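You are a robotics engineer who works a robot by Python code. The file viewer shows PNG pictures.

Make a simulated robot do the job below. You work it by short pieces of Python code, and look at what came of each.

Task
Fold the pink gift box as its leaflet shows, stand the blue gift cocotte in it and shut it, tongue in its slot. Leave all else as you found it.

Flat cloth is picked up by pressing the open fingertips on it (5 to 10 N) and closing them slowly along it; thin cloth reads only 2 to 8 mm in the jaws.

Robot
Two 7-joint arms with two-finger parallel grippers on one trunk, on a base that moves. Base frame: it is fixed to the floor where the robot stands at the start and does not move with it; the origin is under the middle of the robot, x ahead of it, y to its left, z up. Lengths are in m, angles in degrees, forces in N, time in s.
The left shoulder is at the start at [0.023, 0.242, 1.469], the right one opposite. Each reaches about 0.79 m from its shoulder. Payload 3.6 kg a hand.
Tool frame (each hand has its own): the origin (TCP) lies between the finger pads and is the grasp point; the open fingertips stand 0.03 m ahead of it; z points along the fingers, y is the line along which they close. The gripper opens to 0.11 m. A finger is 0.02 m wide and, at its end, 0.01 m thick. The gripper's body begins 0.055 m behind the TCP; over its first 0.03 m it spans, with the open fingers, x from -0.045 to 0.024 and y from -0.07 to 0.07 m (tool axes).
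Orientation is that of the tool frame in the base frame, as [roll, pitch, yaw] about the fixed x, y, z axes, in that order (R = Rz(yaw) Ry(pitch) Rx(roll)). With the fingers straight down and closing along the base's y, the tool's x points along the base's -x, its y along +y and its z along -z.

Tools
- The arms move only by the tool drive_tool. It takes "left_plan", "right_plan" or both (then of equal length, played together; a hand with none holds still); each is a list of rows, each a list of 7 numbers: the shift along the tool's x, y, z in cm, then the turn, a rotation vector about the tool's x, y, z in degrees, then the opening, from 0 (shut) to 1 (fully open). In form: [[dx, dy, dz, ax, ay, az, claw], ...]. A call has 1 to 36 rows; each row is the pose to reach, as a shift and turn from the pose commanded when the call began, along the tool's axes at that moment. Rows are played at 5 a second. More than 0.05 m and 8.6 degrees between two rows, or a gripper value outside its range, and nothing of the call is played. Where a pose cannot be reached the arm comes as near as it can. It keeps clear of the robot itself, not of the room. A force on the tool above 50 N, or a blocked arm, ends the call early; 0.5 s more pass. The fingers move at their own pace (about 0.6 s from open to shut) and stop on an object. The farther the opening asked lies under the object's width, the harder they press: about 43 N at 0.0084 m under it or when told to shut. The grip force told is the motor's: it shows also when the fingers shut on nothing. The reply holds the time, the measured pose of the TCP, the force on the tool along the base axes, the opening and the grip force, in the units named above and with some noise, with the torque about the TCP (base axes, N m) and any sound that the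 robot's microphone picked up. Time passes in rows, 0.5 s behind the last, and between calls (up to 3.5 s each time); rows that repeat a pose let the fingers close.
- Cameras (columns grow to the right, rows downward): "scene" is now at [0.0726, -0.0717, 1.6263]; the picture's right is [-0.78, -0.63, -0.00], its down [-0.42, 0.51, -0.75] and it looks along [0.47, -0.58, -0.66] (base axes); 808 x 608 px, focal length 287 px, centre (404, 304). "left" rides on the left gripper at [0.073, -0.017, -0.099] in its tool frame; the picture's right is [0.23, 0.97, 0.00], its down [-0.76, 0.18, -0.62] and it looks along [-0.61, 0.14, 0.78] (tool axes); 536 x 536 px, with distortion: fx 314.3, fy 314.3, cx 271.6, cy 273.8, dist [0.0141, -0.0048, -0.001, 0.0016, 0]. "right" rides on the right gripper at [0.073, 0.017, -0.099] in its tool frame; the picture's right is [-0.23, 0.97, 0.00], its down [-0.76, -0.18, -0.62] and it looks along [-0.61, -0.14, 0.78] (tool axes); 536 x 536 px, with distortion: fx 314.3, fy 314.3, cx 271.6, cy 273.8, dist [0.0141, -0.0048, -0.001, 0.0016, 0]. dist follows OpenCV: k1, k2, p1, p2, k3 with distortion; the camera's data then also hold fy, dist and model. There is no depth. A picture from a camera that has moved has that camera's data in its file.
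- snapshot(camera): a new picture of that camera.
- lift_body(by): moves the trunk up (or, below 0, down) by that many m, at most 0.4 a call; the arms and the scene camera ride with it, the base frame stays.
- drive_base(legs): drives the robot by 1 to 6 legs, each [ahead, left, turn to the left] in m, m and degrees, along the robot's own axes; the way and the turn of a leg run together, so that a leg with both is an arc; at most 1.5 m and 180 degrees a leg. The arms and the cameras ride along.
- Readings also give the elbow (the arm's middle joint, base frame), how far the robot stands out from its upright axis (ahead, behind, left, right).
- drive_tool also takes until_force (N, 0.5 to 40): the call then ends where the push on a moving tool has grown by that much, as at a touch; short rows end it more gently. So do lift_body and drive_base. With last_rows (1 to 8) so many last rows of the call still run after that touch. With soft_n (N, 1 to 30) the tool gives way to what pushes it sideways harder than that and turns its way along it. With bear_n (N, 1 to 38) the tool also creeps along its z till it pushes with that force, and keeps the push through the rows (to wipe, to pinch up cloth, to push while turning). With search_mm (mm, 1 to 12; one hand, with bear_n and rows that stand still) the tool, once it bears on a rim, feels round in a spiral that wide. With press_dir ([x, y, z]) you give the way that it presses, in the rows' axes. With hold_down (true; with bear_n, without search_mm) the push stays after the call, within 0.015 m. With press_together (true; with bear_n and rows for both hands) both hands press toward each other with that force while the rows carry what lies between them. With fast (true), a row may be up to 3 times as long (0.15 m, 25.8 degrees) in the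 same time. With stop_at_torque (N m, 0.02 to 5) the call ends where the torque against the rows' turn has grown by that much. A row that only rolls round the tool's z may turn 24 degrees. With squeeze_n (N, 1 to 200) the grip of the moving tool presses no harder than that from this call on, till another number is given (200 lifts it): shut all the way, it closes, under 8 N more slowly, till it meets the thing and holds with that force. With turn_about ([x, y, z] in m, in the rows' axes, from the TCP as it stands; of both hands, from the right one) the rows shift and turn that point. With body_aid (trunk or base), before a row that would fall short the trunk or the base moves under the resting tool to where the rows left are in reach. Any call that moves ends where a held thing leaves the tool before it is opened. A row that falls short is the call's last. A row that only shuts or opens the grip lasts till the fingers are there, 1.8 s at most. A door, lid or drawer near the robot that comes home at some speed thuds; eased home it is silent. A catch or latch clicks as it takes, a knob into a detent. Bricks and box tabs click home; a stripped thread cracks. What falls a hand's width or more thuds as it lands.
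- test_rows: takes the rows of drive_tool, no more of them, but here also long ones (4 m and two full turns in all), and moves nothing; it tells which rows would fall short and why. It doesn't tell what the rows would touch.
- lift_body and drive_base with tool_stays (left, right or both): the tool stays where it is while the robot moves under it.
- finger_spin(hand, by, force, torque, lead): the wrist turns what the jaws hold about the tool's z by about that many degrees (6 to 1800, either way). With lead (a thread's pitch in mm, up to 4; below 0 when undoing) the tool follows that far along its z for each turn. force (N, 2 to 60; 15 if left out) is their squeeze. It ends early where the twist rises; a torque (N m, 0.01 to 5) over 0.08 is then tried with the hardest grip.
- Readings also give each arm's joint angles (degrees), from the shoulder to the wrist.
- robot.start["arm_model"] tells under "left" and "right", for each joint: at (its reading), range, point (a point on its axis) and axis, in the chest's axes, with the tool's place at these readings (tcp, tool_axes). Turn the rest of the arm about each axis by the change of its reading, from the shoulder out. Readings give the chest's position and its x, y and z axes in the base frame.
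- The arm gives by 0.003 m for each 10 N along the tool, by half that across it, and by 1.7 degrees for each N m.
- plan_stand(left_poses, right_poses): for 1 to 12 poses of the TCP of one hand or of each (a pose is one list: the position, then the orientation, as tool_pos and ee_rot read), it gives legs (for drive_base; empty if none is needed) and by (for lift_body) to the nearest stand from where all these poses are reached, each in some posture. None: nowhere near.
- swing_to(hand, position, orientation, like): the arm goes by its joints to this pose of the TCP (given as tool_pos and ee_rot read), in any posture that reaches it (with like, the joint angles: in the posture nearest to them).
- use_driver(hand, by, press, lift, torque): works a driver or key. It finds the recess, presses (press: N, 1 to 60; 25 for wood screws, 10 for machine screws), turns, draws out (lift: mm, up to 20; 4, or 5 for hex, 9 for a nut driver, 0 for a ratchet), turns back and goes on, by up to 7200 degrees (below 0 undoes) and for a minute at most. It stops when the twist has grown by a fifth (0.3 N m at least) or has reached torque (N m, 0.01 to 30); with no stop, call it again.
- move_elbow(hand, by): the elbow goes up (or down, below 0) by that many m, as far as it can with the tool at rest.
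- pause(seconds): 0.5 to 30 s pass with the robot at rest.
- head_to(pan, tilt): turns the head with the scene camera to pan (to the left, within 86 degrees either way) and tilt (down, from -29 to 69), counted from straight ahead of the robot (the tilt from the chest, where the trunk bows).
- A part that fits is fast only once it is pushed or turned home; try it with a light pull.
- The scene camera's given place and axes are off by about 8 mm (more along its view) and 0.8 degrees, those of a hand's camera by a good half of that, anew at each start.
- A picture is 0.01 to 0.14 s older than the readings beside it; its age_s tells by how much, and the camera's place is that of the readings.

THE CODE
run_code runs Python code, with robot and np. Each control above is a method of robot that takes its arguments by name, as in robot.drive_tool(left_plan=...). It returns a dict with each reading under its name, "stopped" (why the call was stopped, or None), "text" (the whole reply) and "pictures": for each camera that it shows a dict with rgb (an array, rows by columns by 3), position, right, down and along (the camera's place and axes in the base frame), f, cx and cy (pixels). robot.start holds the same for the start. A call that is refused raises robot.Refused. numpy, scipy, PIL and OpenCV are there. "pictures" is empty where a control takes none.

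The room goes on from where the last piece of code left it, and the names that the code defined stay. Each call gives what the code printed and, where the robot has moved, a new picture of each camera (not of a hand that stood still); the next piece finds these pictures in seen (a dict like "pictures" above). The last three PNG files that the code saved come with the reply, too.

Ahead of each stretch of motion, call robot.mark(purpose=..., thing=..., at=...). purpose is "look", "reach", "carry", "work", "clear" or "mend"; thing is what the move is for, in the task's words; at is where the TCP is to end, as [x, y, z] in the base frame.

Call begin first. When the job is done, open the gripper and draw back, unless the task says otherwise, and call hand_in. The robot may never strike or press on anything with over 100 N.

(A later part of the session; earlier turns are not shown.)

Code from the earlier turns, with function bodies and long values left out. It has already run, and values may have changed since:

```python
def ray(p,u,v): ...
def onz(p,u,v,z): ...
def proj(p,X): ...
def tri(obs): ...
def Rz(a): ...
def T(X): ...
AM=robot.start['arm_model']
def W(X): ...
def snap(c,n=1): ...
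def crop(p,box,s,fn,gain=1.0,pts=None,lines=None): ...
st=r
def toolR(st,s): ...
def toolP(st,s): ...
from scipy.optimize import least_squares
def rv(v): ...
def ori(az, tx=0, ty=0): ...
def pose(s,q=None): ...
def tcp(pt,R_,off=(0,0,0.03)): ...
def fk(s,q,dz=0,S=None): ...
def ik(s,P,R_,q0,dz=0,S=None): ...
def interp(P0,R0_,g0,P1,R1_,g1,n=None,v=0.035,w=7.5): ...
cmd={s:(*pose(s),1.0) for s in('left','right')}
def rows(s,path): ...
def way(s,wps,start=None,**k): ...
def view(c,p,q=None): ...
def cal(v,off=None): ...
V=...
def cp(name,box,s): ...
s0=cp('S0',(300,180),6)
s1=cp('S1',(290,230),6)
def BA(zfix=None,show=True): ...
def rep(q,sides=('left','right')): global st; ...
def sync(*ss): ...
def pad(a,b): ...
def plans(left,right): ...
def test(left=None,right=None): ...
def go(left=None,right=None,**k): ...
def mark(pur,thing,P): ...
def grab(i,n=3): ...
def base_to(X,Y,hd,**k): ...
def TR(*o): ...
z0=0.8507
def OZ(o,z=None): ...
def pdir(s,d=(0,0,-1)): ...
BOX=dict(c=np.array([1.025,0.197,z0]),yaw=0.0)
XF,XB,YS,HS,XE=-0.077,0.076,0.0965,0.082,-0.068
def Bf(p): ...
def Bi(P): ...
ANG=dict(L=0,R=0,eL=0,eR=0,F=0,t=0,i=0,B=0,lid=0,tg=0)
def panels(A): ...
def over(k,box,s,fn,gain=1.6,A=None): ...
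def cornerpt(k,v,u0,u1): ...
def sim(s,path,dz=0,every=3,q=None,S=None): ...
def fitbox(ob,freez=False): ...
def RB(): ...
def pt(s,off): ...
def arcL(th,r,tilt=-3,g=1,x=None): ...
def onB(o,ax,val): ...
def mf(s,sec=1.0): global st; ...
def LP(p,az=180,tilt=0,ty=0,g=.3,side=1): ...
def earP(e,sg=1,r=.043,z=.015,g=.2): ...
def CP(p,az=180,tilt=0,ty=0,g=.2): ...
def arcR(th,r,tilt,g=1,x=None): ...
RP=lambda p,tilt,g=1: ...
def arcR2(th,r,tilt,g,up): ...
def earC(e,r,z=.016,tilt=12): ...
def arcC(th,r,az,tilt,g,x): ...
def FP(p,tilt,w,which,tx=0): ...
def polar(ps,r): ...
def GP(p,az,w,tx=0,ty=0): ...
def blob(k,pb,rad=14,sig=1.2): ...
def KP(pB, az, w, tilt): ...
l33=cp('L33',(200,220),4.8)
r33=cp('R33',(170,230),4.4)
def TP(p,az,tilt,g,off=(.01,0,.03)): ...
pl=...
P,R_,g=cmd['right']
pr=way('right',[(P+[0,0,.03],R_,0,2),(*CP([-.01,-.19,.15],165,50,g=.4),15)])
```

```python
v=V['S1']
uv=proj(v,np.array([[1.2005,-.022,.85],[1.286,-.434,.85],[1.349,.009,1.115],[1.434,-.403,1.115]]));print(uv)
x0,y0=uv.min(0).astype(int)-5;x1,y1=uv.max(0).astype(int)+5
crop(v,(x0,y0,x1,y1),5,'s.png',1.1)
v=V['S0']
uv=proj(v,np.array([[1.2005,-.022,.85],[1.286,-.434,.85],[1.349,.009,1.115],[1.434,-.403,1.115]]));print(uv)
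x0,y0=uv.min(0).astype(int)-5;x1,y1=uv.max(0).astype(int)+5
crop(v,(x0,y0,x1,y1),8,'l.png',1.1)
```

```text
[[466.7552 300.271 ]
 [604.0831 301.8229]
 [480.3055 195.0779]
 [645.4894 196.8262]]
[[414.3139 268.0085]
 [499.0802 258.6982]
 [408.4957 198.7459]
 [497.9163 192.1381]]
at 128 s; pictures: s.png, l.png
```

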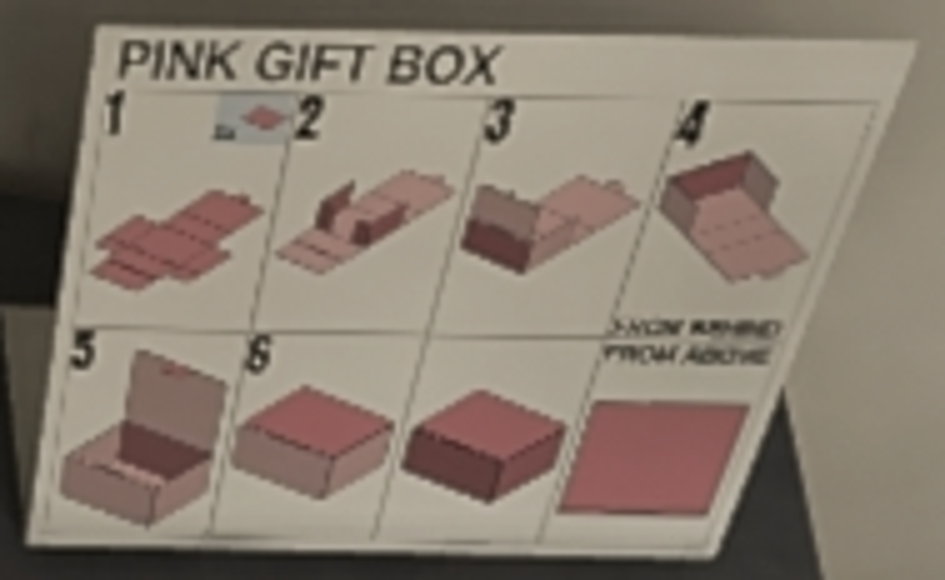

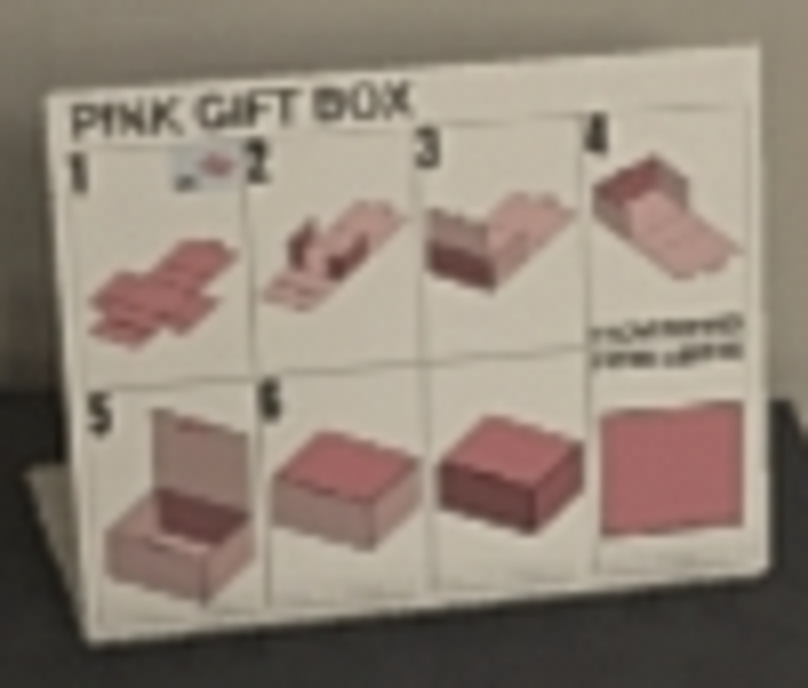

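```python
def boxpts(x,y,z,d=.012):
    g=[np.linspace(a,b,max(2,int(abs(b-a)/d)+1)) for a,b in(x,y,z)]
    return np.array(np.meshgrid(*g)).reshape(3,-1).T
def handpts(s,P,R_,g,fingers=True):
    w=g*.055;sg=1 if s=='right' else -1;hw=max(.06,w+.018)
    L=[boxpts((-.045,.024),(-hw,hw),(-.085,-.055)),boxpts((-.045,.03),(-.06,.06),(-.11,-.085)),boxpts((-.07,.04),(-.035,.035),(-.135,-.085)),boxpts((.04,.098),(sg*-.012,sg*.045),(-.13,-.082))]
    if fingers:
        for k in(1,-1): L+=[boxpts((-.01,.01),(k*w,k*(w+.01)),(.01,.03),.006),boxpts((-.011,.011),(k*w,k*(w+.018)),(-.055,.01),.008)]
    return np.vstack(L)@R_.T+P
LA=np.array([1.2005,-.022,.85]);LU=np.array([1.286,-.434,.85])-LA;LV=np.array([1.349,.009,1.115])-LA
def dquad(Q,A,U,Vv):
    d=Q-A;a=np.clip(d@U/(U@U),0,1);b=np.clip(d@Vv/(Vv@Vv),0,1);return np.linalg.norm(d-a[:,None]*U-b[:,None]*Vv,axis=1)
dleaf=lambda Q:dquad(Q,LA,LU,LV)
def dcoc(Q):
    d=Q-[1.02,-.065,0];r=np.hypot(d[:,0],d[:,1])
    a=np.hypot(np.maximum(r-.055,0),np.maximum(Q[:,2]-.9,0));b=np.linalg.norm(Q-[1.02,-.065,.913],axis=1)-.014
    c=np.linalg.norm(np.maximum(np.c_[abs(d[:,0])-.078,abs(d[:,1])-.025,Q[:,2]-.89],0),axis=1);return np.minimum(np.minimum(a,b),c)
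def ik(s,p,q,q0):
    P,R_,g=p;rg=np.array(AM[s]['range'])
    def f(q):
        p_,Rq,_=fk(s,q);return np.r_[(p_-P)*1000,(Rq-R_).ravel()*150,(q-q0)*0.05]
    o=least_squares(f,np.clip(q,rg[:,0]+3.1,rg[:,1]-3.1),bounds=(rg[:,0]+3,rg[:,1]-3),max_nfev=80);return o.x,np.linalg.norm(o.fun[:12])
def chk(s,path,every=3,q=None,coc=True):
    q0=np.array(st[s+'_joint angles']) if q is None else np.array(q,float);q=q0.copy()
    for i,p in enumerate(path):
        if i%every==every-1 or i==len(path)-1:
            q,e=ik(s,p,q,q0);J=fk(s,q)[2];Hh=handpts(s,*p);t=np.linspace(0,1,12)[:,None]
            A=np.vstack([J[3]+(J[5]-J[3])*t,J[5]+(p[0]-p[1][:,2]*.14-J[5])*t])
            print(s[0],i,q.round(0),'e%.1f'%e,'elb',J[3].round(3),'leaf %.3f/%.3f'%(dleaf(Hh).min(),dleaf(A).min()-.05),('coc %.3f/%.3f'%(dcoc(Hh).min(),dcoc(A).min()-.05) if coc else ''),'tab %.3f/%.3f'%(Hh[:,2].min()-.85,A[:,2].min()-.9))
    return q
B0=dict(BOX);B1=dict(c=np.array([.975,.145,z0]),yaw=5.)
def inbox(B,f):
    old=dict(BOX);BOX.update(B)
    try: return f()
    finally: BOX.update(old)
def LH(lift,tau,g=0,y=.035,z=.052):   # left hand holding the front wall; tray tipped by tau about its front edge
    o=np.array([-.08,0,0]);p=o+rv([0,-tau,0])@(np.array([-.0725,y,z])-o)+[0,0,lift];return CP(p,90,0,-tau,g)
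def RHd(p,az,dn,roll=90,g=0):  # right hand: tip at p (box), pointing to azimuth az, dn below level; roll 90 = camera up, 180 = toward the robot
    R0=np.c_[[1,0,0],[0,0,-1],[0,1,0]].astype(float)
    R_=RB()@rv([0,0,az-90])@rv([-dn,0,0])@rv([0,-roll,0])@R0;return (tcp(Bf(p),R_),R_,g)
print(np.linalg.det(RHd([0,0,0],90,0)[1]),RHd([0,0,0],90,0)[1].round(2))
pl1=way('left',[LH(0,0,.36)]);q=chk('left',pl1,2)
pl2=way('left',[LH(.02,5),inbox(B1,lambda:LH(.06,17))],start=LH(0,0));q=chk('left',pl2,2,q)
pl3=way('left',[inbox(B1,lambda:LH(0,0))],start=pl2[-1]);q=chk('left',pl3,2,q)
pr1=way('right',[inbox(B1,lambda:RHd([.165,-.135,.085],80,25))]);q=chk('right',pr1,2)
```

```text
1.0000000000000002 [[ 0.    0.89 -0.46]
 [ 0.    0.46  0.89]
 [ 1.   -0.    0.  ]]
l 1 [  43.   31.  -69.   98.   82. -106.   -0.] e0.0 elb [0.661 0.304 1.154] leaf 0.310/0.353 coc 0.184/0.224 tab 0.053/0.173
l 1 [  41.   36.  -69.  111.   76. -106.    1.] e0.0 elb [0.634 0.32  1.161] leaf 0.334/0.387 coc 0.206/0.246 tab 0.081/0.201
l 3 [  39.   42.  -70.  121.   70. -101.   -8.] e0.0 elb [0.603 0.333 1.169] leaf 0.361/0.422 coc 0.211/0.268 tab 0.100/0.218
l 4 [ 38.  46. -70. 126.  67. -98. -13.] e0.1 elb [0.588 0.34  1.175] leaf 0.376/0.439 coc 0.215/0.281 tab 0.110/0.225
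l 1 [  41.   38.  -72.  112.   77. -103.  -17.] e0.0 elb [0.628 0.324 1.163] leaf 0.335/0.391 coc 0.192/0.242 tab 0.071/0.192
l 2 [  43.   34.  -73.  103.   81. -105.  -19.] e0.0 elb [0.648 0.312 1.158] leaf 0.315/0.367 coc 0.175/0.224 tab 0.053/0.173
r 1 [ 22.  28. -27.  92. 104. -83.  77.] e0.0 elb [ 0.989 -0.377  1.105] leaf 0.102/0.131 coc 0.081/0.159 tab 0.119/0.193
r 3 [ 19.  27. -24.  90. 104. -77.  84.] e0.0 elb [ 0.977 -0.378  1.098] leaf 0.088/0.121 coc 0.077/0.142 tab 0.112/0.173
r 5 [ 17.  25. -22.  88. 104. -72.  91.] e0.0 elb [ 0.965 -0.379  1.091] leaf 0.075/0.113 coc 0.065/0.126 tab 0.100/0.155
r 7 [ 15.  24. -20.  86. 102. -66.  99.] e0.0 elb [ 0.953 -0.378  1.085] leaf 0.067/0.107 coc 0.051/0.111 tab 0.090/0.139
r 9 [ 12.  22. -18.  85.  98. -60. 109.] e0.1 elb [ 0.94  -0.375  1.078] leaf 0.056/0.104 coc 0.041/0.098 tab 0.081/0.125
r 11 [ 10.  19. -16.  85.  93. -56. 120.] e0.1 elb [ 0.925 -0.367  1.071] leaf 0.049/0.101 coc 0.033/0.085 tab 0.073/0.113
r 12 [  9.  16. -13.  84.  89. -55. 127.] e0.1 elb [ 0.916 -0.36   1.067] leaf 0.048/0.100 coc 0.032/0.080 tab 0.071/0.108
at 128 s; pictures: none, as the robot has not moved
```

```python
for y in(0.0,):
  for q_ in (None,[45,20,-50,105,85,-125,0]):
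    print('y',y,q_)
    pl1=way('left',[LH(0,0,.36,y)]);q=chk('left',pl1,9,q_)
    pl2=way('left',[inbox(B1,lambda:LH(.085,11,0,y))],start=LH(0,0,0,y));q=chk('left',pl2,9,q)
    pl3=way('left',[inbox(B1,lambda:LH(0,0,0,y))],start=pl2[-1]);q=chk('left',pl3,9,q)
    pl4=way('left',[inbox(B1,lambda:CP([-.095,0,.115],90,0,-25,0))],start=pl3[-1]);q=chk('left',pl4,9,q)
    pl5=way('left',[inbox(B1,lambda:CP([0,0,.16],90,0,-25,0))],start=pl4[-1]);q=chk('left',pl5,9,q)
    pl6=way('left',[inbox(B1,lambda:CP([0.01,0,.10],90,0,-35,0))],start=pl5[-1]);q=chk('left',pl6,9,q)
    pl7=way('left',[inbox(B1,lambda:CP([-.085,0,.105],90,0,-25,0))],start=pl6[-1]);q=chk('left',pl7,9,q)
```

```text
y 0.0 None
l 1 [  44.   25.  -71.   95.   82. -108.    4.] e0.0 elb [0.684 0.287 1.149] leaf 0.280/0.326 coc 0.158/0.198 tab 0.053/0.173
l 3 [  45.   38.  -72.  125.   81. -113.   -1.] e0.0 elb [0.64  0.33  1.175] leaf 0.359/0.419 coc 0.193/0.275 tab 0.136/0.255
l 2 [  42.   29.  -74.  104.   81. -108.  -13.] e0.0 elb [0.662 0.297 1.148] leaf 0.297/0.350 coc 0.147/0.199 tab 0.053/0.173
l 3 [ 33.  44. -72. 132.  52. -96.  -8.] e0.1 elb [0.577 0.326 1.157] leaf 0.365/0.446 coc 0.190/0.266 tab 0.111/0.220
l 3 [  46.   33.  -68.  119.   67. -102.  -10.] e0.0 elb [0.66  0.318 1.169] leaf 0.309/0.388 coc 0.185/0.270 tab 0.156/0.265
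l 1 [ 38.  35. -73. 114.  40. -80. -17.] e0.1 elb [0.627 0.308 1.146] leaf 0.281/0.369 coc 0.156/0.216 tab 0.095/0.190
l 2 [ 35.  43. -75. 129.  51. -93.  -9.] e0.0 elb [0.586 0.327 1.159] leaf 0.353/0.433 coc 0.183/0.255 tab 0.101/0.210
y 0.0 [45, 20, -50, 105, 85, -125, 0]
l 1 [  33.   20.  -56.   95.   77. -119.    1.] e0.0 elb [0.667 0.25  1.112] leaf 0.280/0.326 coc 0.158/0.198 tab 0.053/0.173
l 3 [  32.   33.  -58.  125.   82. -125.   -4.] e0.0 elb [0.621 0.294 1.131] leaf 0.359/0.419 coc 0.193/0.275 tab 0.136/0.231
l 2 [  31.   25.  -60.  104.   78. -119.  -15.] e0.0 elb [0.642 0.264 1.113] leaf 0.297/0.350 coc 0.147/0.199 tab 0.053/0.173
l 3 [  20.   40.  -58.  132.   52. -102.  -16.] e0.1 elb [0.553 0.293 1.124] leaf 0.365/0.446 coc 0.190/0.266 tab 0.111/0.220
l 3 [  35.   28.  -56.  119.   65. -111.  -16.] e0.0 elb [0.646 0.284 1.13 ] leaf 0.309/0.388 coc 0.185/0.270 tab 0.156/0.230
l 1 [ 28.  31. -61. 114.  40. -83. -25.] e0.1 elb [0.609 0.279 1.116] leaf 0.281/0.369 coc 0.156/0.216 tab 0.095/0.190
l 2 [ 24.  40. -62. 129.  50. -98. -16.] e0.0 elb [0.564 0.298 1.128] leaf 0.353/0.433 coc 0.183/0.255 tab 0.101/0.210
at 128 s; pictures: none, as the robot has not moved
```

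```python
def lidpt(be,ph,s,n=0,y=0):
    b,p=np.radians([be,ph]);return np.array([XB+.087*np.cos(b)+s*np.cos(p)+n*np.sin(p),y,.087*np.sin(b)+s*np.sin(p)-n*np.cos(p)])
def RL(be,ph,s=.12,n=0,y=-.068,g=0,az=90,dn=0): return RHd(lidpt(be,ph,s,n,y),az,dn,ph,g)
qr=[9,16,-13,84,89,-55,127]
for B in(dict(c=np.array([.975,.14,z0]),yaw=5.),dict(c=np.array([.972,.14,z0]),yaw=10.)):
    print(B)
    ps=inbox(B,lambda:[RL(40,45,.11,-.015,g=.55),RL(42,55,.12,-.015,g=.3),RL(45,70),RL(45,90),RL(40,120),RL(35,151),RL(60,155),RL(85,168),RL(90,180)])
    q=qr
    for p in ps: q=chk('right',[p],1,q,coc=False)
```

```text
{'c': array([0.975 , 0.14  , 0.8507]), 'yaw': 5.0}
r 0 [ 29.   5.  -3.  48. 125. -78. 140.] e0.1 elb [ 0.973 -0.262  1.098] leaf 0.004/0.028  tab 0.071/0.095
r 0 [ 24.   5.  -4.  60. 122. -75. 137.] e0.0 elb [ 0.955 -0.274  1.085] leaf 0.032/0.050  tab 0.088/0.116
r 0 [ 20.   4.  -2.  68. 118. -75. 126.] e0.0 elb [ 0.934 -0.279  1.075] leaf 0.048/0.070  tab 0.097/0.125
r 0 [ 12.   2.  -1.  80. 112. -74. 111.] e0.0 elb [ 0.893 -0.288  1.06 ] leaf 0.079/0.109  tab 0.112/0.132
r 0 [  3.  -4.   1.  86. 108. -76.  79.] e0.0 elb [ 0.837 -0.288  1.051] leaf 0.113/0.146  tab 0.082/0.111
r 0 [ -1. -10.   5.  80. 109. -80.  38.] e0.1 elb [ 0.802 -0.275  1.053] leaf 0.130/0.155  tab 0.034/0.059
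r 0 [ -7. -12.   3.  90. 106. -80.  37.] e0.0 elb [ 0.767 -0.282  1.055] leaf 0.165/0.191  tab 0.053/0.077
r 0 [-13. -16.   3.  91. 105. -81.  19.] e0.0 elb [ 0.729 -0.281  1.064] leaf 0.194/0.223  tab 0.044/0.062
r 0 [-13. -17.   6.  86. 106. -83.   2.] e0.0 elb [ 0.728 -0.274  1.065] leaf 0.192/0.224  tab 0.028/0.038
{'c': array([0.972 , 0.14  , 0.8507]), 'yaw': 10.0}
r 0 [ 38.   3.   0.  32. 124. -86. 138.] e0.3 elb [ 1.002 -0.23   1.128] leaf 0.000/0.012  tab 0.071/0.095
r 0 [ 31.   3.  -1.  49. 121. -84. 136.] e0.0 elb [ 0.976 -0.245  1.104] leaf 0.020/0.033  tab 0.088/0.116
r 0 [ 26.   2.   0.  59. 118. -83. 126.] e0.0 elb [ 0.953 -0.254  1.089] leaf 0.036/0.054  tab 0.097/0.125
r 0 [ 17.  -1.   1.  73. 113. -83. 112.] e0.0 elb [ 0.91  -0.265  1.069] leaf 0.068/0.093  tab 0.112/0.132
r 0 [  8.  -6.   4.  81. 110. -85.  81.] e0.0 elb [ 0.854 -0.268  1.056] leaf 0.101/0.130  tab 0.082/0.111
r 0 [  4. -11.   8.  76. 109. -89.  41.] e0.1 elb [ 0.82  -0.26   1.055] leaf 0.118/0.139  tab 0.034/0.059
r 0 [ -3. -13.   6.  86. 107. -89.  41.] e0.0 elb [ 0.784 -0.268  1.055] leaf 0.152/0.175  tab 0.053/0.077
r 0 [-10. -16.   7.  89. 106. -90.  24.] e0.0 elb [ 0.745 -0.27   1.061] leaf 0.181/0.208  tab 0.044/0.062
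r 0 [ -9. -17.   9.  84. 106. -92.   7.] e0.0 elb [ 0.744 -0.265  1.063] leaf 0.179/0.207  tab 0.028/0.038
at 128 s; pictures: none, as the robot has not moved
```

```python
B1=dict(c=np.array([.968,.14,z0]),yaw=0.)
def fingpts(P,R_,g):
    w=g*.055;L=[]
    for k in(1,-1): L+=[boxpts((-.009,.009),(k*w,k*(w+.01)),(.005,.029),.004),boxpts((-.01,.01),(k*w,k*(w+.017)),(-.055,.005),.005)]
    return np.vstack(L)@R_.T+P
def push(be,ph,s,az=80,dn=25,y=-.068,roll=90,gap=0):
    p=RHd(lidpt(be,ph,s,0,y),az,dn,roll);Q=Bi(fingpts(*p));Q=Q[Q[:,1]>-.097];a=np.radians(ph)
    d=((Q-lidpt(be,ph,0))@[np.sin(a),0,-np.cos(a)]).min();return RHd(lidpt(be,ph,s,.0015-d+gap,y),az,dn,roll)
sw=inbox(B1,lambda:[push(b,p,.03) for b,p in((42,50),(54,64),(66,77),(78,90),(90,103))])
for p in sw: print(p[0]+p[1][:,2]*.03)
pre=(sw[0][0]+[-.003,-.065,.004],sw[0][1],0)
pr=way('right',[pre]);q=chk('right',pr,5);chk('right',sw,1,q)
pl=way('left',[(*LH(0,0,.34,0),6)]);pl+= [LH(0,0,g,0) for g in(.27,.2)];chk('left',pl,9)
pl=pl+[pl[-1]]*(len(pr)-len(pl))
test(left=pl,right=pr);print(len(pr))
```

```text
[1.155  0.072  0.9092]
[1.1379 0.072  0.9336]
[1.1145 0.072  0.9529]
[1.0859 0.072  0.9658]
[1.059 0.072 0.972]
r 4 [ 16.  26. -22.  89. 104. -74.  84.] e0.0 elb [ 0.964 -0.384  1.092] leaf 0.083/0.118 coc 0.067/0.129 tab 0.101/0.158
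r 9 [  9.  21. -16.  86.  98. -59. 102.] e0.1 elb [ 0.927 -0.382  1.074] leaf 0.058/0.106 coc 0.029/0.088 tab 0.068/0.112
r 13 [  5.  14.  -9.  84.  87. -51. 123.] e0.1 elb [ 0.891 -0.362  1.06 ] leaf 0.048/0.103 coc 0.009/0.063 tab 0.048/0.085
r 0 [ 13.   7. -13.  75.  80. -48. 123.] e0.0 elb [ 0.905 -0.309  1.062] leaf 0.032/0.087 coc 0.004/0.046 tab 0.044/0.081
r 1 [  9.   7. -13.  84.  74. -51. 132.] e0.0 elb [ 0.89  -0.318  1.057] leaf 0.058/0.113 coc 0.020/0.062 tab 0.069/0.105
r 2 [  5.   5. -12.  92.  69. -54. 139.] e0.1 elb [ 0.868 -0.322  1.053] leaf 0.088/0.143 coc 0.032/0.067 tab 0.088/0.125
r 3 [  1.   3. -12.  99.  64. -56. 143.] e0.1 elb [ 0.84  -0.322  1.049] leaf 0.118/0.174 coc 0.026/0.067 tab 0.101/0.138
r 4 [ -3.   0. -12. 104.  60. -58. 144.] e0.1 elb [ 0.813 -0.321  1.048] leaf 0.145/0.199 coc 0.031/0.068 tab 0.107/0.144
l 7 [  44.   25.  -71.   95.   82. -108.    4.] e0.0 elb [0.684 0.287 1.149] leaf 0.280/0.326 coc 0.158/0.198 tab 0.053/0.173
test: every row is in reach
14
at 128 s; pictures: scene
```

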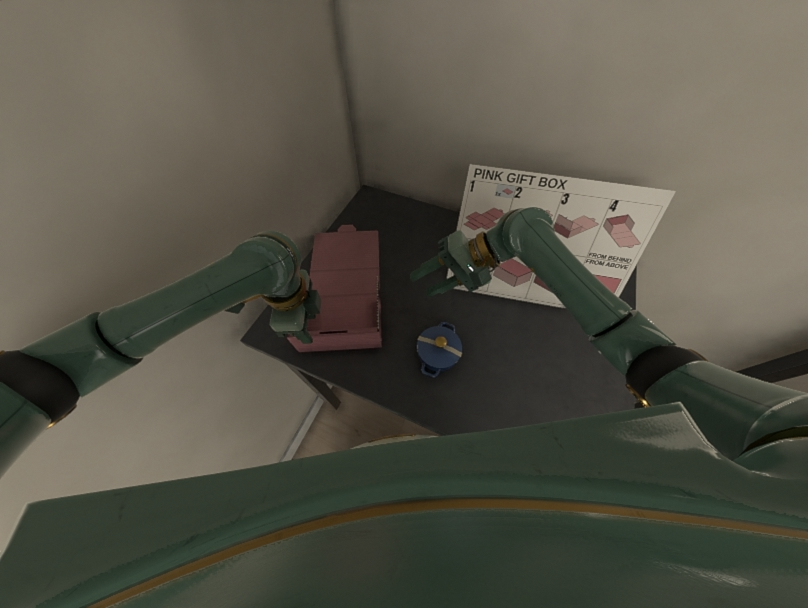

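```python
for roll in(165,180):
    sw=inbox(B1,lambda:[push(b,p,.035,roll=roll,dn=28,az=84) for b,p in((52,62),(65,77),(78,91),(90,105))])
    for p in sw: print(p[0]+p[1][:,2]*.03)
    pre=(sw[0][0]+[-.005,-.065,.006],sw[0][1],0)
    pr=way('right',[pre]);q=chk('right',pr,5);chk('right',sw,1,q)
    print('body y max',inbox(B1,lambda:Bi(handpts('right',*sw[0],fingers=False))[:,1].max()))
```

```text
[1.1363 0.072  0.9383]
[1.1065 0.072  0.9595]
[1.0799 0.072  0.9711]
[1.0523 0.072  0.9762]
r 4 [  5.  19. -13.  94.  82. -56.  62.] e0.1 elb [ 0.9   -0.384  1.065] leaf 0.089/0.130 coc 0.040/0.091 tab 0.073/0.124
r 0 [ 12.  11. -17.  85.  76. -54.  62.] e0.0 elb [ 0.913 -0.326  1.064] leaf 0.071/0.111 coc 0.041/0.077 tab 0.067/0.118
r 1 [  8.  10. -17.  94.  69. -57.  70.] e0.0 elb [ 0.891 -0.335  1.058] leaf 0.107/0.147 coc 0.051/0.081 tab 0.088/0.139
r 2 [  4.   9. -17. 101.  65. -59.  75.] e0.0 elb [ 0.87  -0.338  1.053] leaf 0.135/0.175 coc 0.052/0.081 tab 0.100/0.151
r 3 [ -0.   7. -17. 106.  61. -60.  77.] e0.1 elb [ 0.845 -0.34   1.05 ] leaf 0.161/0.201 coc 0.048/0.080 tab 0.105/0.150
body y max -0.11187979361378109
[1.1393 0.072  0.9367]
[1.1097 0.072  0.9588]
[1.0761 0.072  0.971 ]
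[1.0494 0.072  0.9754]
r 4 [  5.  20. -14.  93.  83. -55.  47.] e0.1 elb [ 0.905 -0.386  1.067] leaf 0.081/0.126 coc 0.040/0.091 tab 0.080/0.123
r 0 [ 13.  12. -18.  84.  76. -53.  47.] e0.0 elb [ 0.918 -0.328  1.065] leaf 0.062/0.108 coc 0.036/0.077 tab 0.074/0.117
r 1 [  9.  11. -18.  94.  70. -56.  55.] e0.0 elb [ 0.897 -0.337  1.059] leaf 0.098/0.144 coc 0.047/0.082 tab 0.096/0.139
r 2 [  4.   9. -18. 101.  64. -58.  60.] e0.1 elb [ 0.869 -0.341  1.053] leaf 0.133/0.179 coc 0.047/0.080 tab 0.108/0.151
r 3 [ -0.   7. -18. 106.  61. -59.  62.] e0.1 elb [ 0.845 -0.342  1.05 ] leaf 0.158/0.203 coc 0.047/0.079 tab 0.112/0.150
body y max -0.11211674262765428
at 128 s; pictures: none, as the robot has not moved
```

```python
PK=dict(roll=165,dn=28,az=84)
sw=inbox(B1,lambda:[push(b,p,.035,**PK) for b,p in((52,62),(65,77),(78,91),(90,105))])
pre=(sw[0][0]+[-.005,-.065,.006],sw[0][1],0)
pr=way('right',[(*pre,7)])
pl=way('left',[(*LH(0,0,.34,0),5)])+[LH(0,0,0,0)]*5
mark('reach','pink gift box, front wall',pl[-1][0])
r=go(left=pl,right=pr,squeeze_n=25)
```

```text
t 130.3 stopped: None
left tip [0.9371 0.1502 0.9032] dcmd [-1.7 -3.   0.5] F [-0.5 -1.3 -0.8] M [-0.   -0.05 -0.03] open 0.013 17.8 elb [0.686 0.283 1.15 ] q [43.9, 25.0, -71.3, 95.3, 81.8, -108.4, 4.2]
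right tip [1.131  0.0058 0.9435] dcmd [-0.3 -1.3 -0.9] F [ 0.9  0.  -0.2] M [ 0.    0.02 -0.01] open 0.0007 0.1 elb [ 0.898 -0.385  1.065] q [4.3, 18.8, -13.2, 93.9, 82.6, -55.8, 61.2]
  > left_mean force: [-0.12, 0.14, 0.21]
  > right_mean force: [0.37, -0.46, -0.46]
  > left joints allow a turn about the tool's z of: [170.0, -170.0]
  > right joints allow a turn about the tool's z of: [110.0, -230.0]
  > stops so far: 1
at 130 s; pictures: scene, right, left
```

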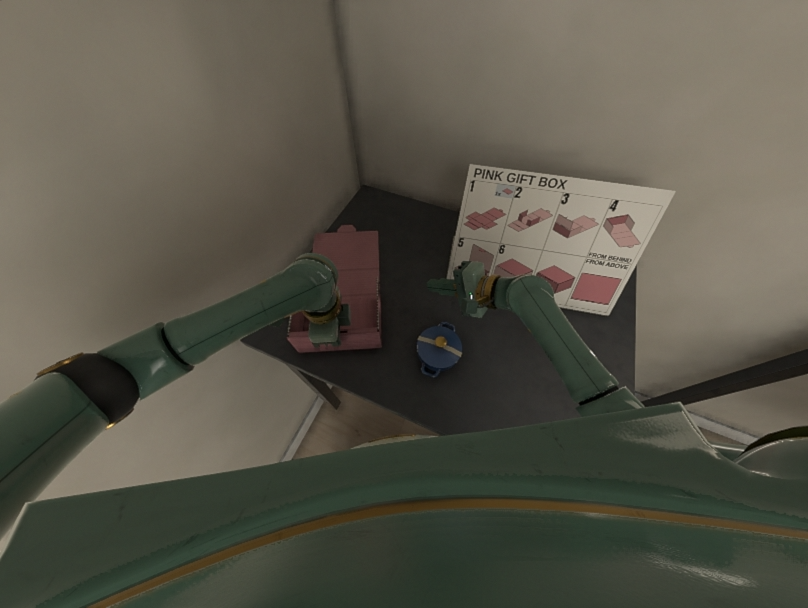

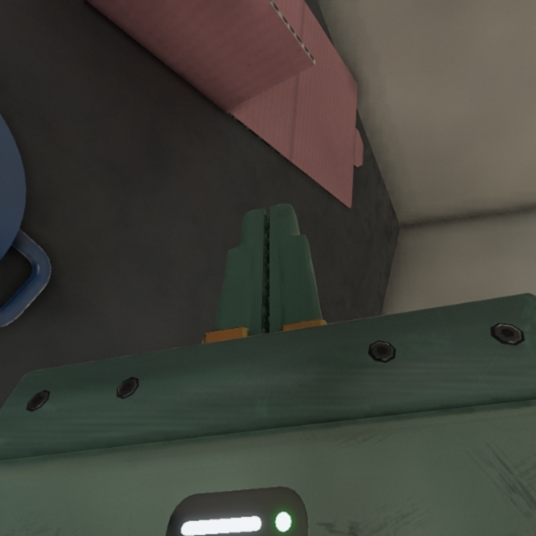

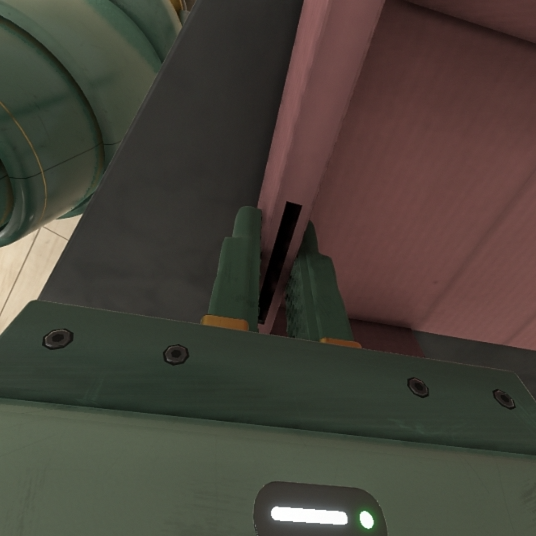

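```python
sync()
Bm=dict(c=B0['c']*.7+B1['c']*.3,yaw=19.)
up=inbox(B1,lambda:LH(.09,11,0,0))
pl=way('left',[(*inbox(Bm,lambda:LH(.03,5,0,0)),3),(*up,6)])
chk('left',pl,3)
mark('carry','pink gift box',up[0])
r=go(left=pl)
grab(37)
crop(V['S37'],(220,140,560,420),3,'s.png',1.6)
crop(V['R37'],(0,0,536,536),1.6,'r.png',1.6)
```

```text
l 2 [  44.   31.  -72.  108.   80. -110.    3.] e0.0 elb [0.663 0.305 1.156] leaf 0.306/0.361 coc 0.172/0.222 tab 0.082/0.203
l 5 [  44.   35.  -72.  118.   81. -112.   -1.] e0.0 elb [0.647 0.321 1.167] leaf 0.336/0.395 coc 0.183/0.252 tab 0.112/0.231
l 8 [  45.   39.  -71.  127.   82. -112.   -7.] e0.0 elb [0.632 0.335 1.179] leaf 0.370/0.429 coc 0.200/0.284 tab 0.141/0.260
t 132.5 stopped: None
left tip [0.8857 0.1418 0.9914] dcmd [ 0.1  1.8 -1.8] F [-0.6  0.2  0.1] M [0.   0.09 0.02] open 0.0129 25.3 elb [0.629 0.331 1.175] q [44.5, 39.6, -70.8, 127.0, 81.8, -112.0, -7.3]
right tip [1.1309 0.0058 0.9436] dcmd [-0.1  0.1  0.1] F [-0.4 -0.7  0.1] M [ 0.   -0.01  0.01] open 0.0007 0.1 elb [ 0.898 -0.385  1.065] q [4.3, 18.9, -13.2, 94.0, 82.6, -55.8, 61.4]
  > left joints allow a turn about the tool's z of: [160.0, -180.0]
  > stops so far: 1
at 133 s; pictures: scene, left, s.png, r.png
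```

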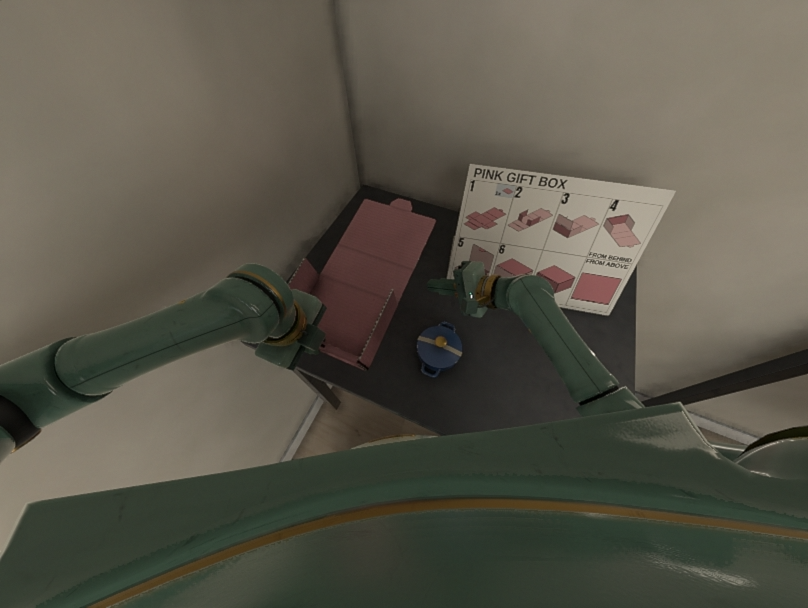

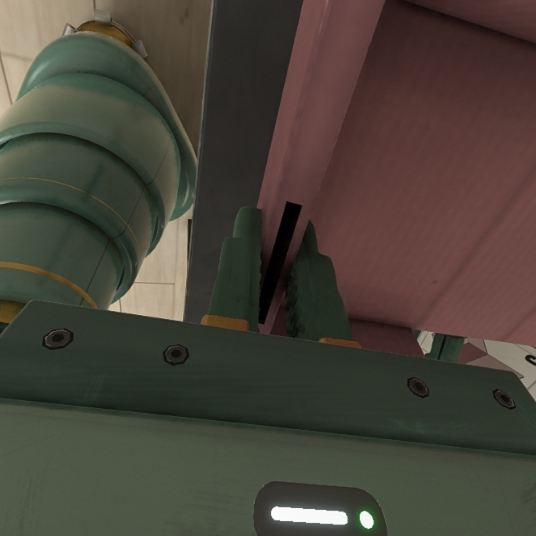

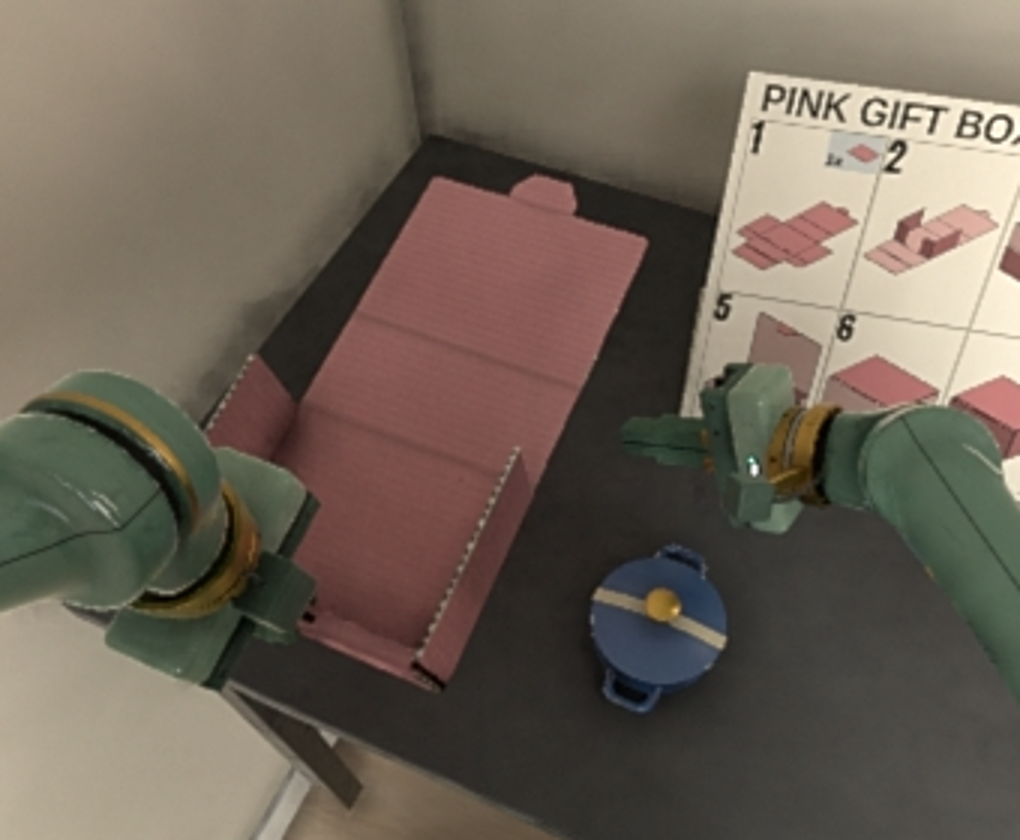

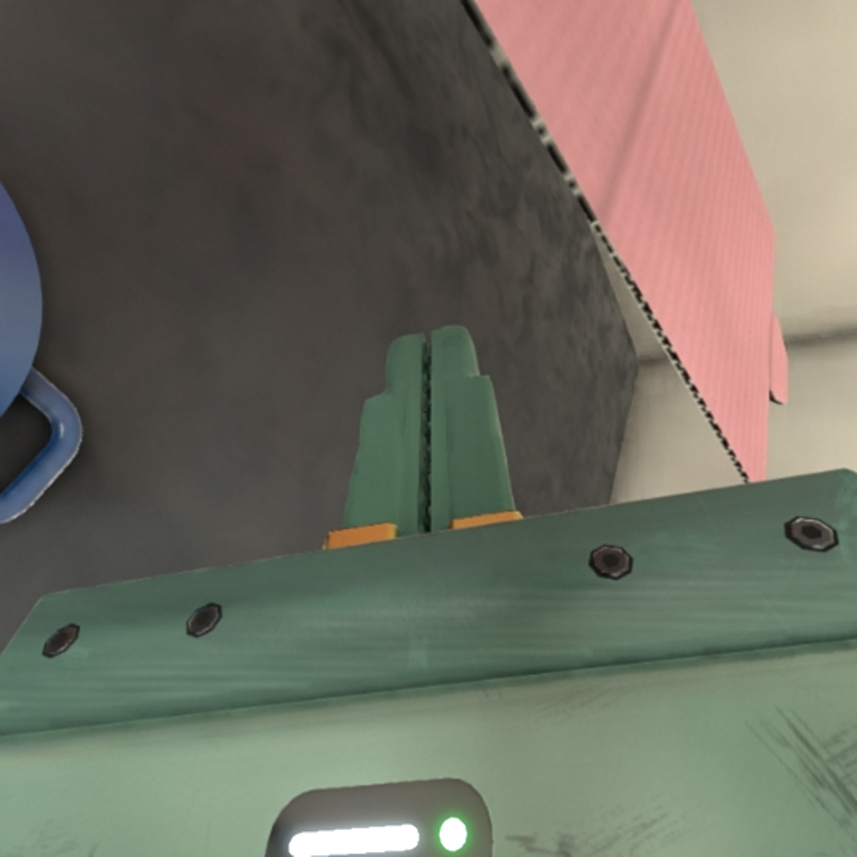

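```python
S=cp('S37',(220,140),3);Rr=cp('R37',(0,0),1.6)
TR(S(583,386),Rr(595,222))
F=fingpts(*sw[0]);print(F[F[:,1]>.041][:,2].max())
```

```text
[1.1259 0.0435 0.9862] [[-0.5, 0.8], [3.5, 3.2]]
0.9762160809604259
at 133 s; pictures: none, as the robot has not moved
```

```python
BOX.update(B1)
dn_=LH(.001,0,0,0)
pl=[cmd['left']]*2+way('left',[(*LH(.012,1.5,0,0),6),(*dn_,2)])
pr=way('right',[(*sw[0],3)])+[sw[0]]*5+way('right',[(*sw[1],2),(*sw[2],2),(*sw[3],3)],start=sw[0])
mark('work','pink gift box, back wall',sw[3][0])
r=go(left=pl,right=pr)
grab(38)
ANG.update(B=90,lid=15)
over('S38',(220,140,560,420),3,'s.png',1.6)
over('R38',(0,0,536,536),1.6,'r.png',1.6)
over('L38',(0,0,536,536),1.6,'l.png',1.6)
```

```text
t 135.9 stopped: None
left tip [0.896  0.1413 0.9045] dcmd [0.2 1.5 0.8] F [-1.3  0.3  0.3] M [-0.13 -0.09 -0.02] open 0.013 24.8 elb [0.653 0.301 1.15 ] q [41.7, 31.1, -74.2, 105.9, 80.1, -106.9, -18.2]
right tip [1.0515 0.0727 0.9767] dcmd [-0.8  0.7  0.4] F [ 0.4 -0.7 -1.2] M [-0.01 -0.04 -0.01] open 0.0008 0.5 elb [ 0.854 -0.35   1.051] q [0.7, 9.0, -19.6, 105.6, 60.7, -57.8, 78.1]
  > left joints allow a turn about the tool's z of: [150.0, -210.0]
  > right joints allow a turn about the tool's z of: [50.0, -360.0]
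  > stops so far: 1
at 136 s; pictures: scene, right, left, s.png, r.png, l.png
```

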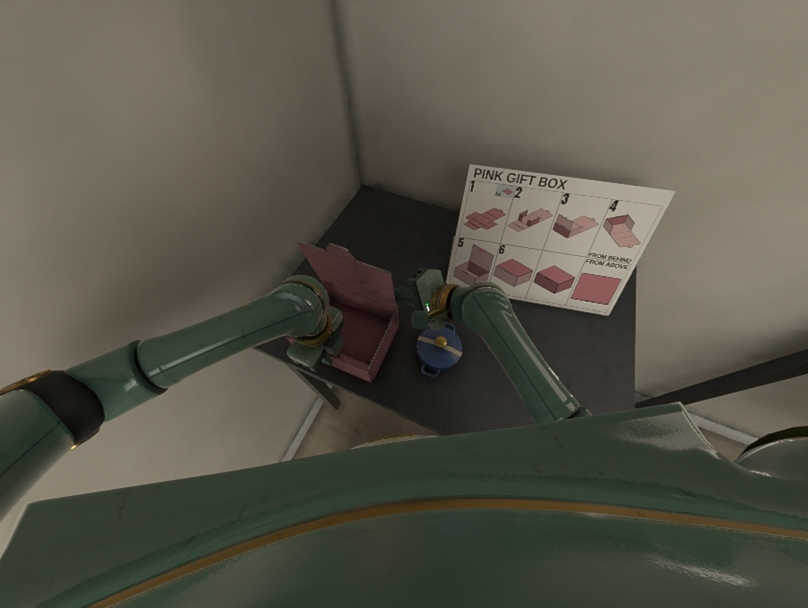

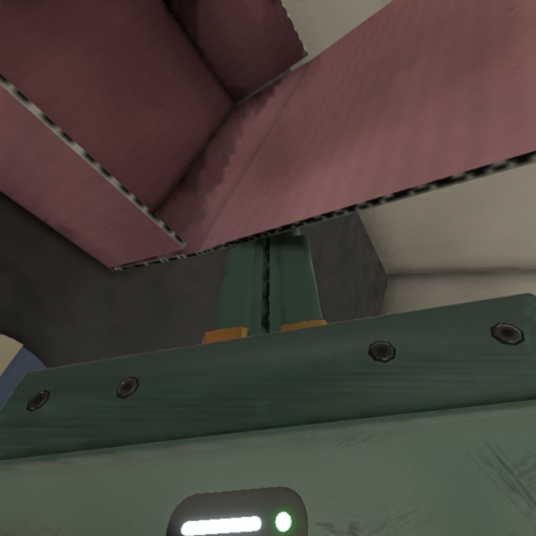

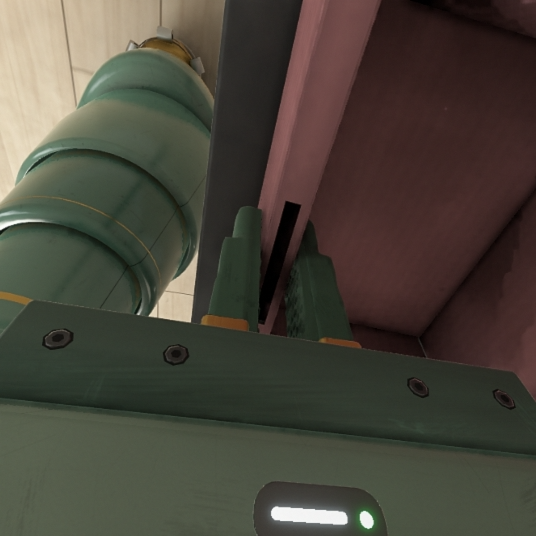

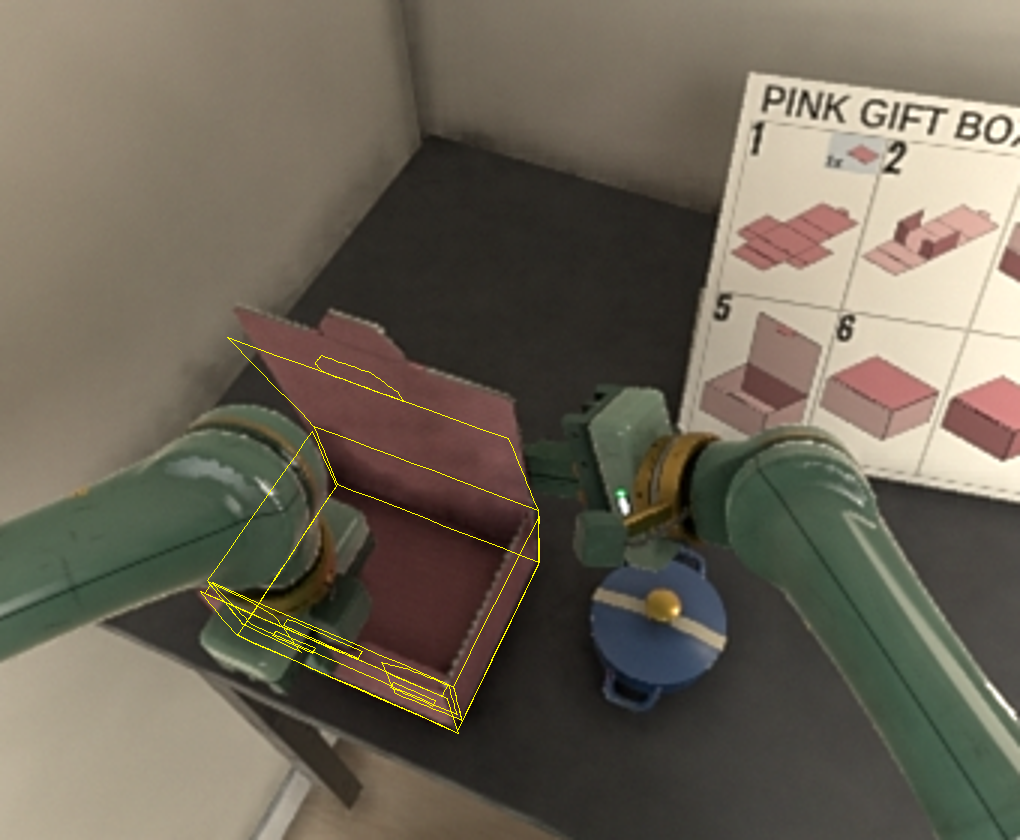

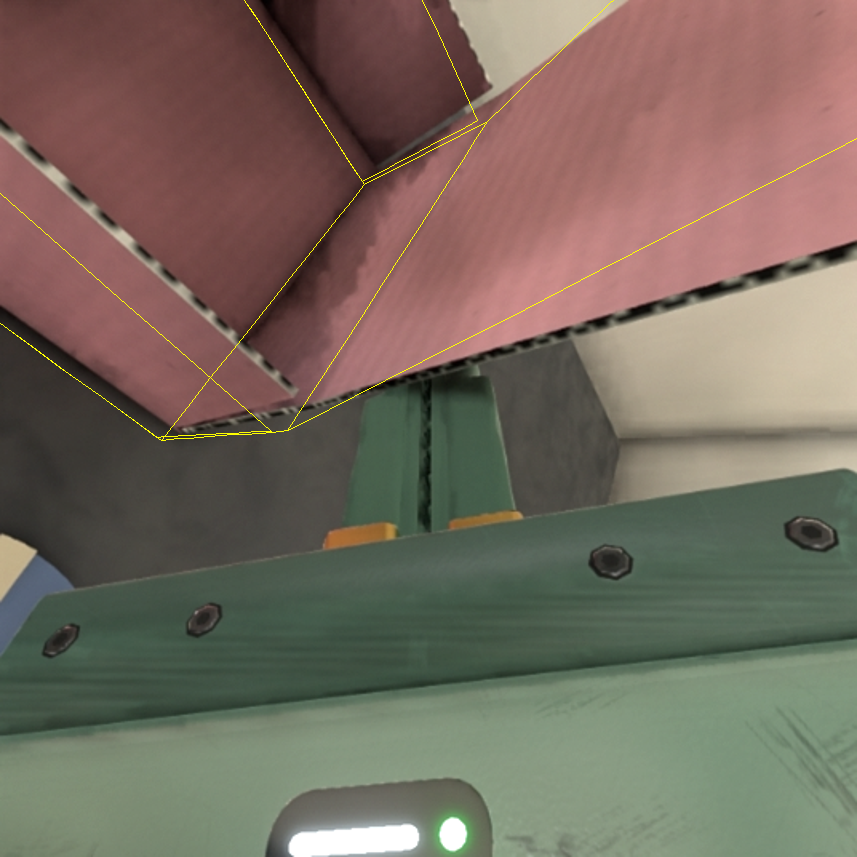

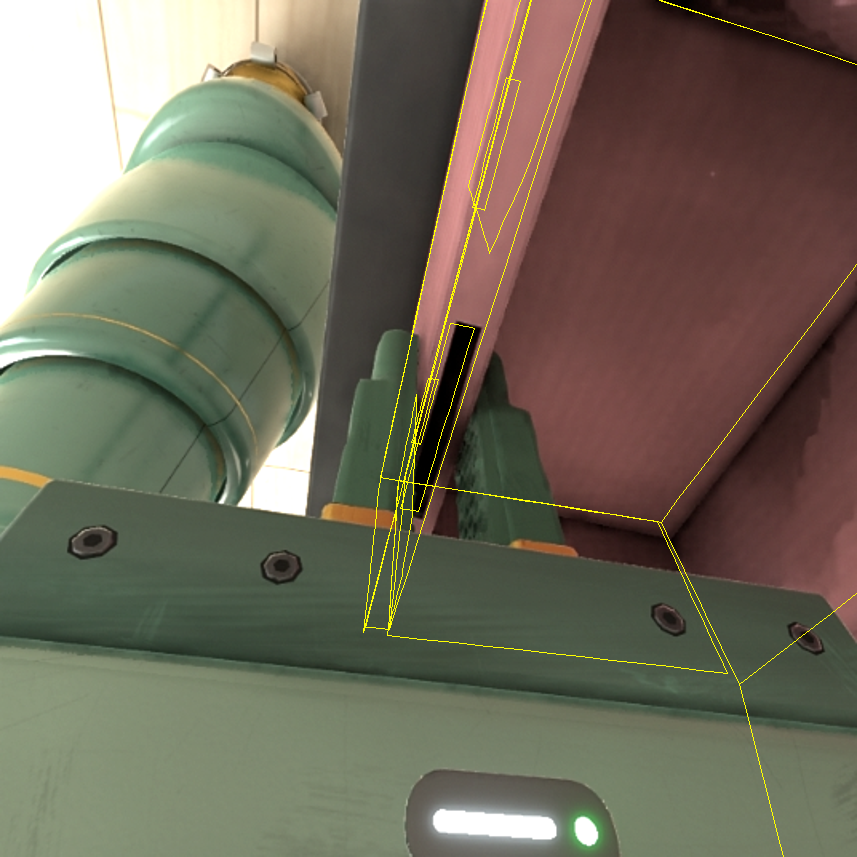

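```python
KN=np.array([1.020,-.065,.913])
e0=push(50,52,.035,y=-.078,**PK);e1=(e0[0]+[-.002,-.04,.0],e0[1],0)
Rg=ori(180);pg=(tcp(KN+[0,0,.045],Rg),Rg,.5)
pr=way('right',[(*sw[2],2),(*sw[1],1),(*e0,2),(*e1,2),(*pg,9)])
wait=CP([-.105,-.015,.112],90,0,-22,.2)
pl=[cmd['left']]*7+[LH(.001,0,.3,0)]*2+way('left',[(*CP([-.0725,0,.10],90,0,-5,.3),3),(*wait,4)],start=LH(.001,0,.3,0))
chk('right',pr,2);chk('left',pl,4);test(left=pl,right=pr)
```

```text
r 1 [  5.  10. -19. 101.  65. -57.  76.] e0.0 elb [ 0.875 -0.344  1.055] leaf 0.135/0.175 coc 0.052/0.081 tab 0.100/0.151
r 3 [ 10.  11. -16.  89.  74. -55.  65.] e0.1 elb [ 0.902 -0.333  1.061] leaf 0.085/0.125 coc 0.040/0.079 tab 0.073/0.124
r 5 [  9.  12. -13.  85.  80. -56.  58.] e0.1 elb [ 0.905 -0.342  1.062] leaf 0.067/0.108 coc 0.029/0.073 tab 0.057/0.109
r 7 [  7.  18. -15.  94.  75. -62.  69.] e0.0 elb [ 0.907 -0.372  1.066] leaf 0.089/0.129 coc 0.037/0.090 tab 0.068/0.128
r 9 [  8.  20. -20. 103.  67. -79.  88.] e0.0 elb [ 0.919 -0.379  1.071] leaf 0.119/0.162 coc 0.035/0.111 tab 0.072/0.163
r 11 [ 12.  21. -26. 109.  67. -99. 103.] e0.1 elb [ 0.934 -0.373  1.076] leaf 0.147/0.193 coc 0.030/0.126 tab 0.079/0.176
r 13 [  18.   23.  -35.  113.   75. -120.  121.] e0.1 elb [ 0.959 -0.362  1.086] leaf 0.176/0.222 coc 0.019/0.140 tab 0.091/0.186
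r 15 [  35.   29.  -59.  113.   91. -129.  142.] e0.2 elb [ 1.028 -0.351  1.133] leaf 0.202/0.249 coc 0.039/0.151 tab 0.108/0.228
l 3 [  42.   31.  -75.  106.   81. -108.  -17.] e0.0 elb [0.656 0.301 1.15 ] leaf 0.305/0.357 coc 0.147/0.204 tab 0.054/0.174
l 7 [  42.   31.  -75.  106.   81. -108.  -17.] e0.0 elb [0.656 0.301 1.15 ] leaf 0.305/0.357 coc 0.147/0.204 tab 0.054/0.174
l 11 [  44.   35.  -73.  116.   83. -111.  -12.] e0.0 elb [0.648 0.319 1.166] leaf 0.333/0.389 coc 0.172/0.243 tab 0.098/0.220
l 15 [ 32.  45. -73. 133.  55. -98. -12.] e0.1 elb [0.572 0.326 1.158] leaf 0.367/0.453 coc 0.185/0.267 tab 0.105/0.220
test: every row is in reach
at 136 s; pictures: scene
```

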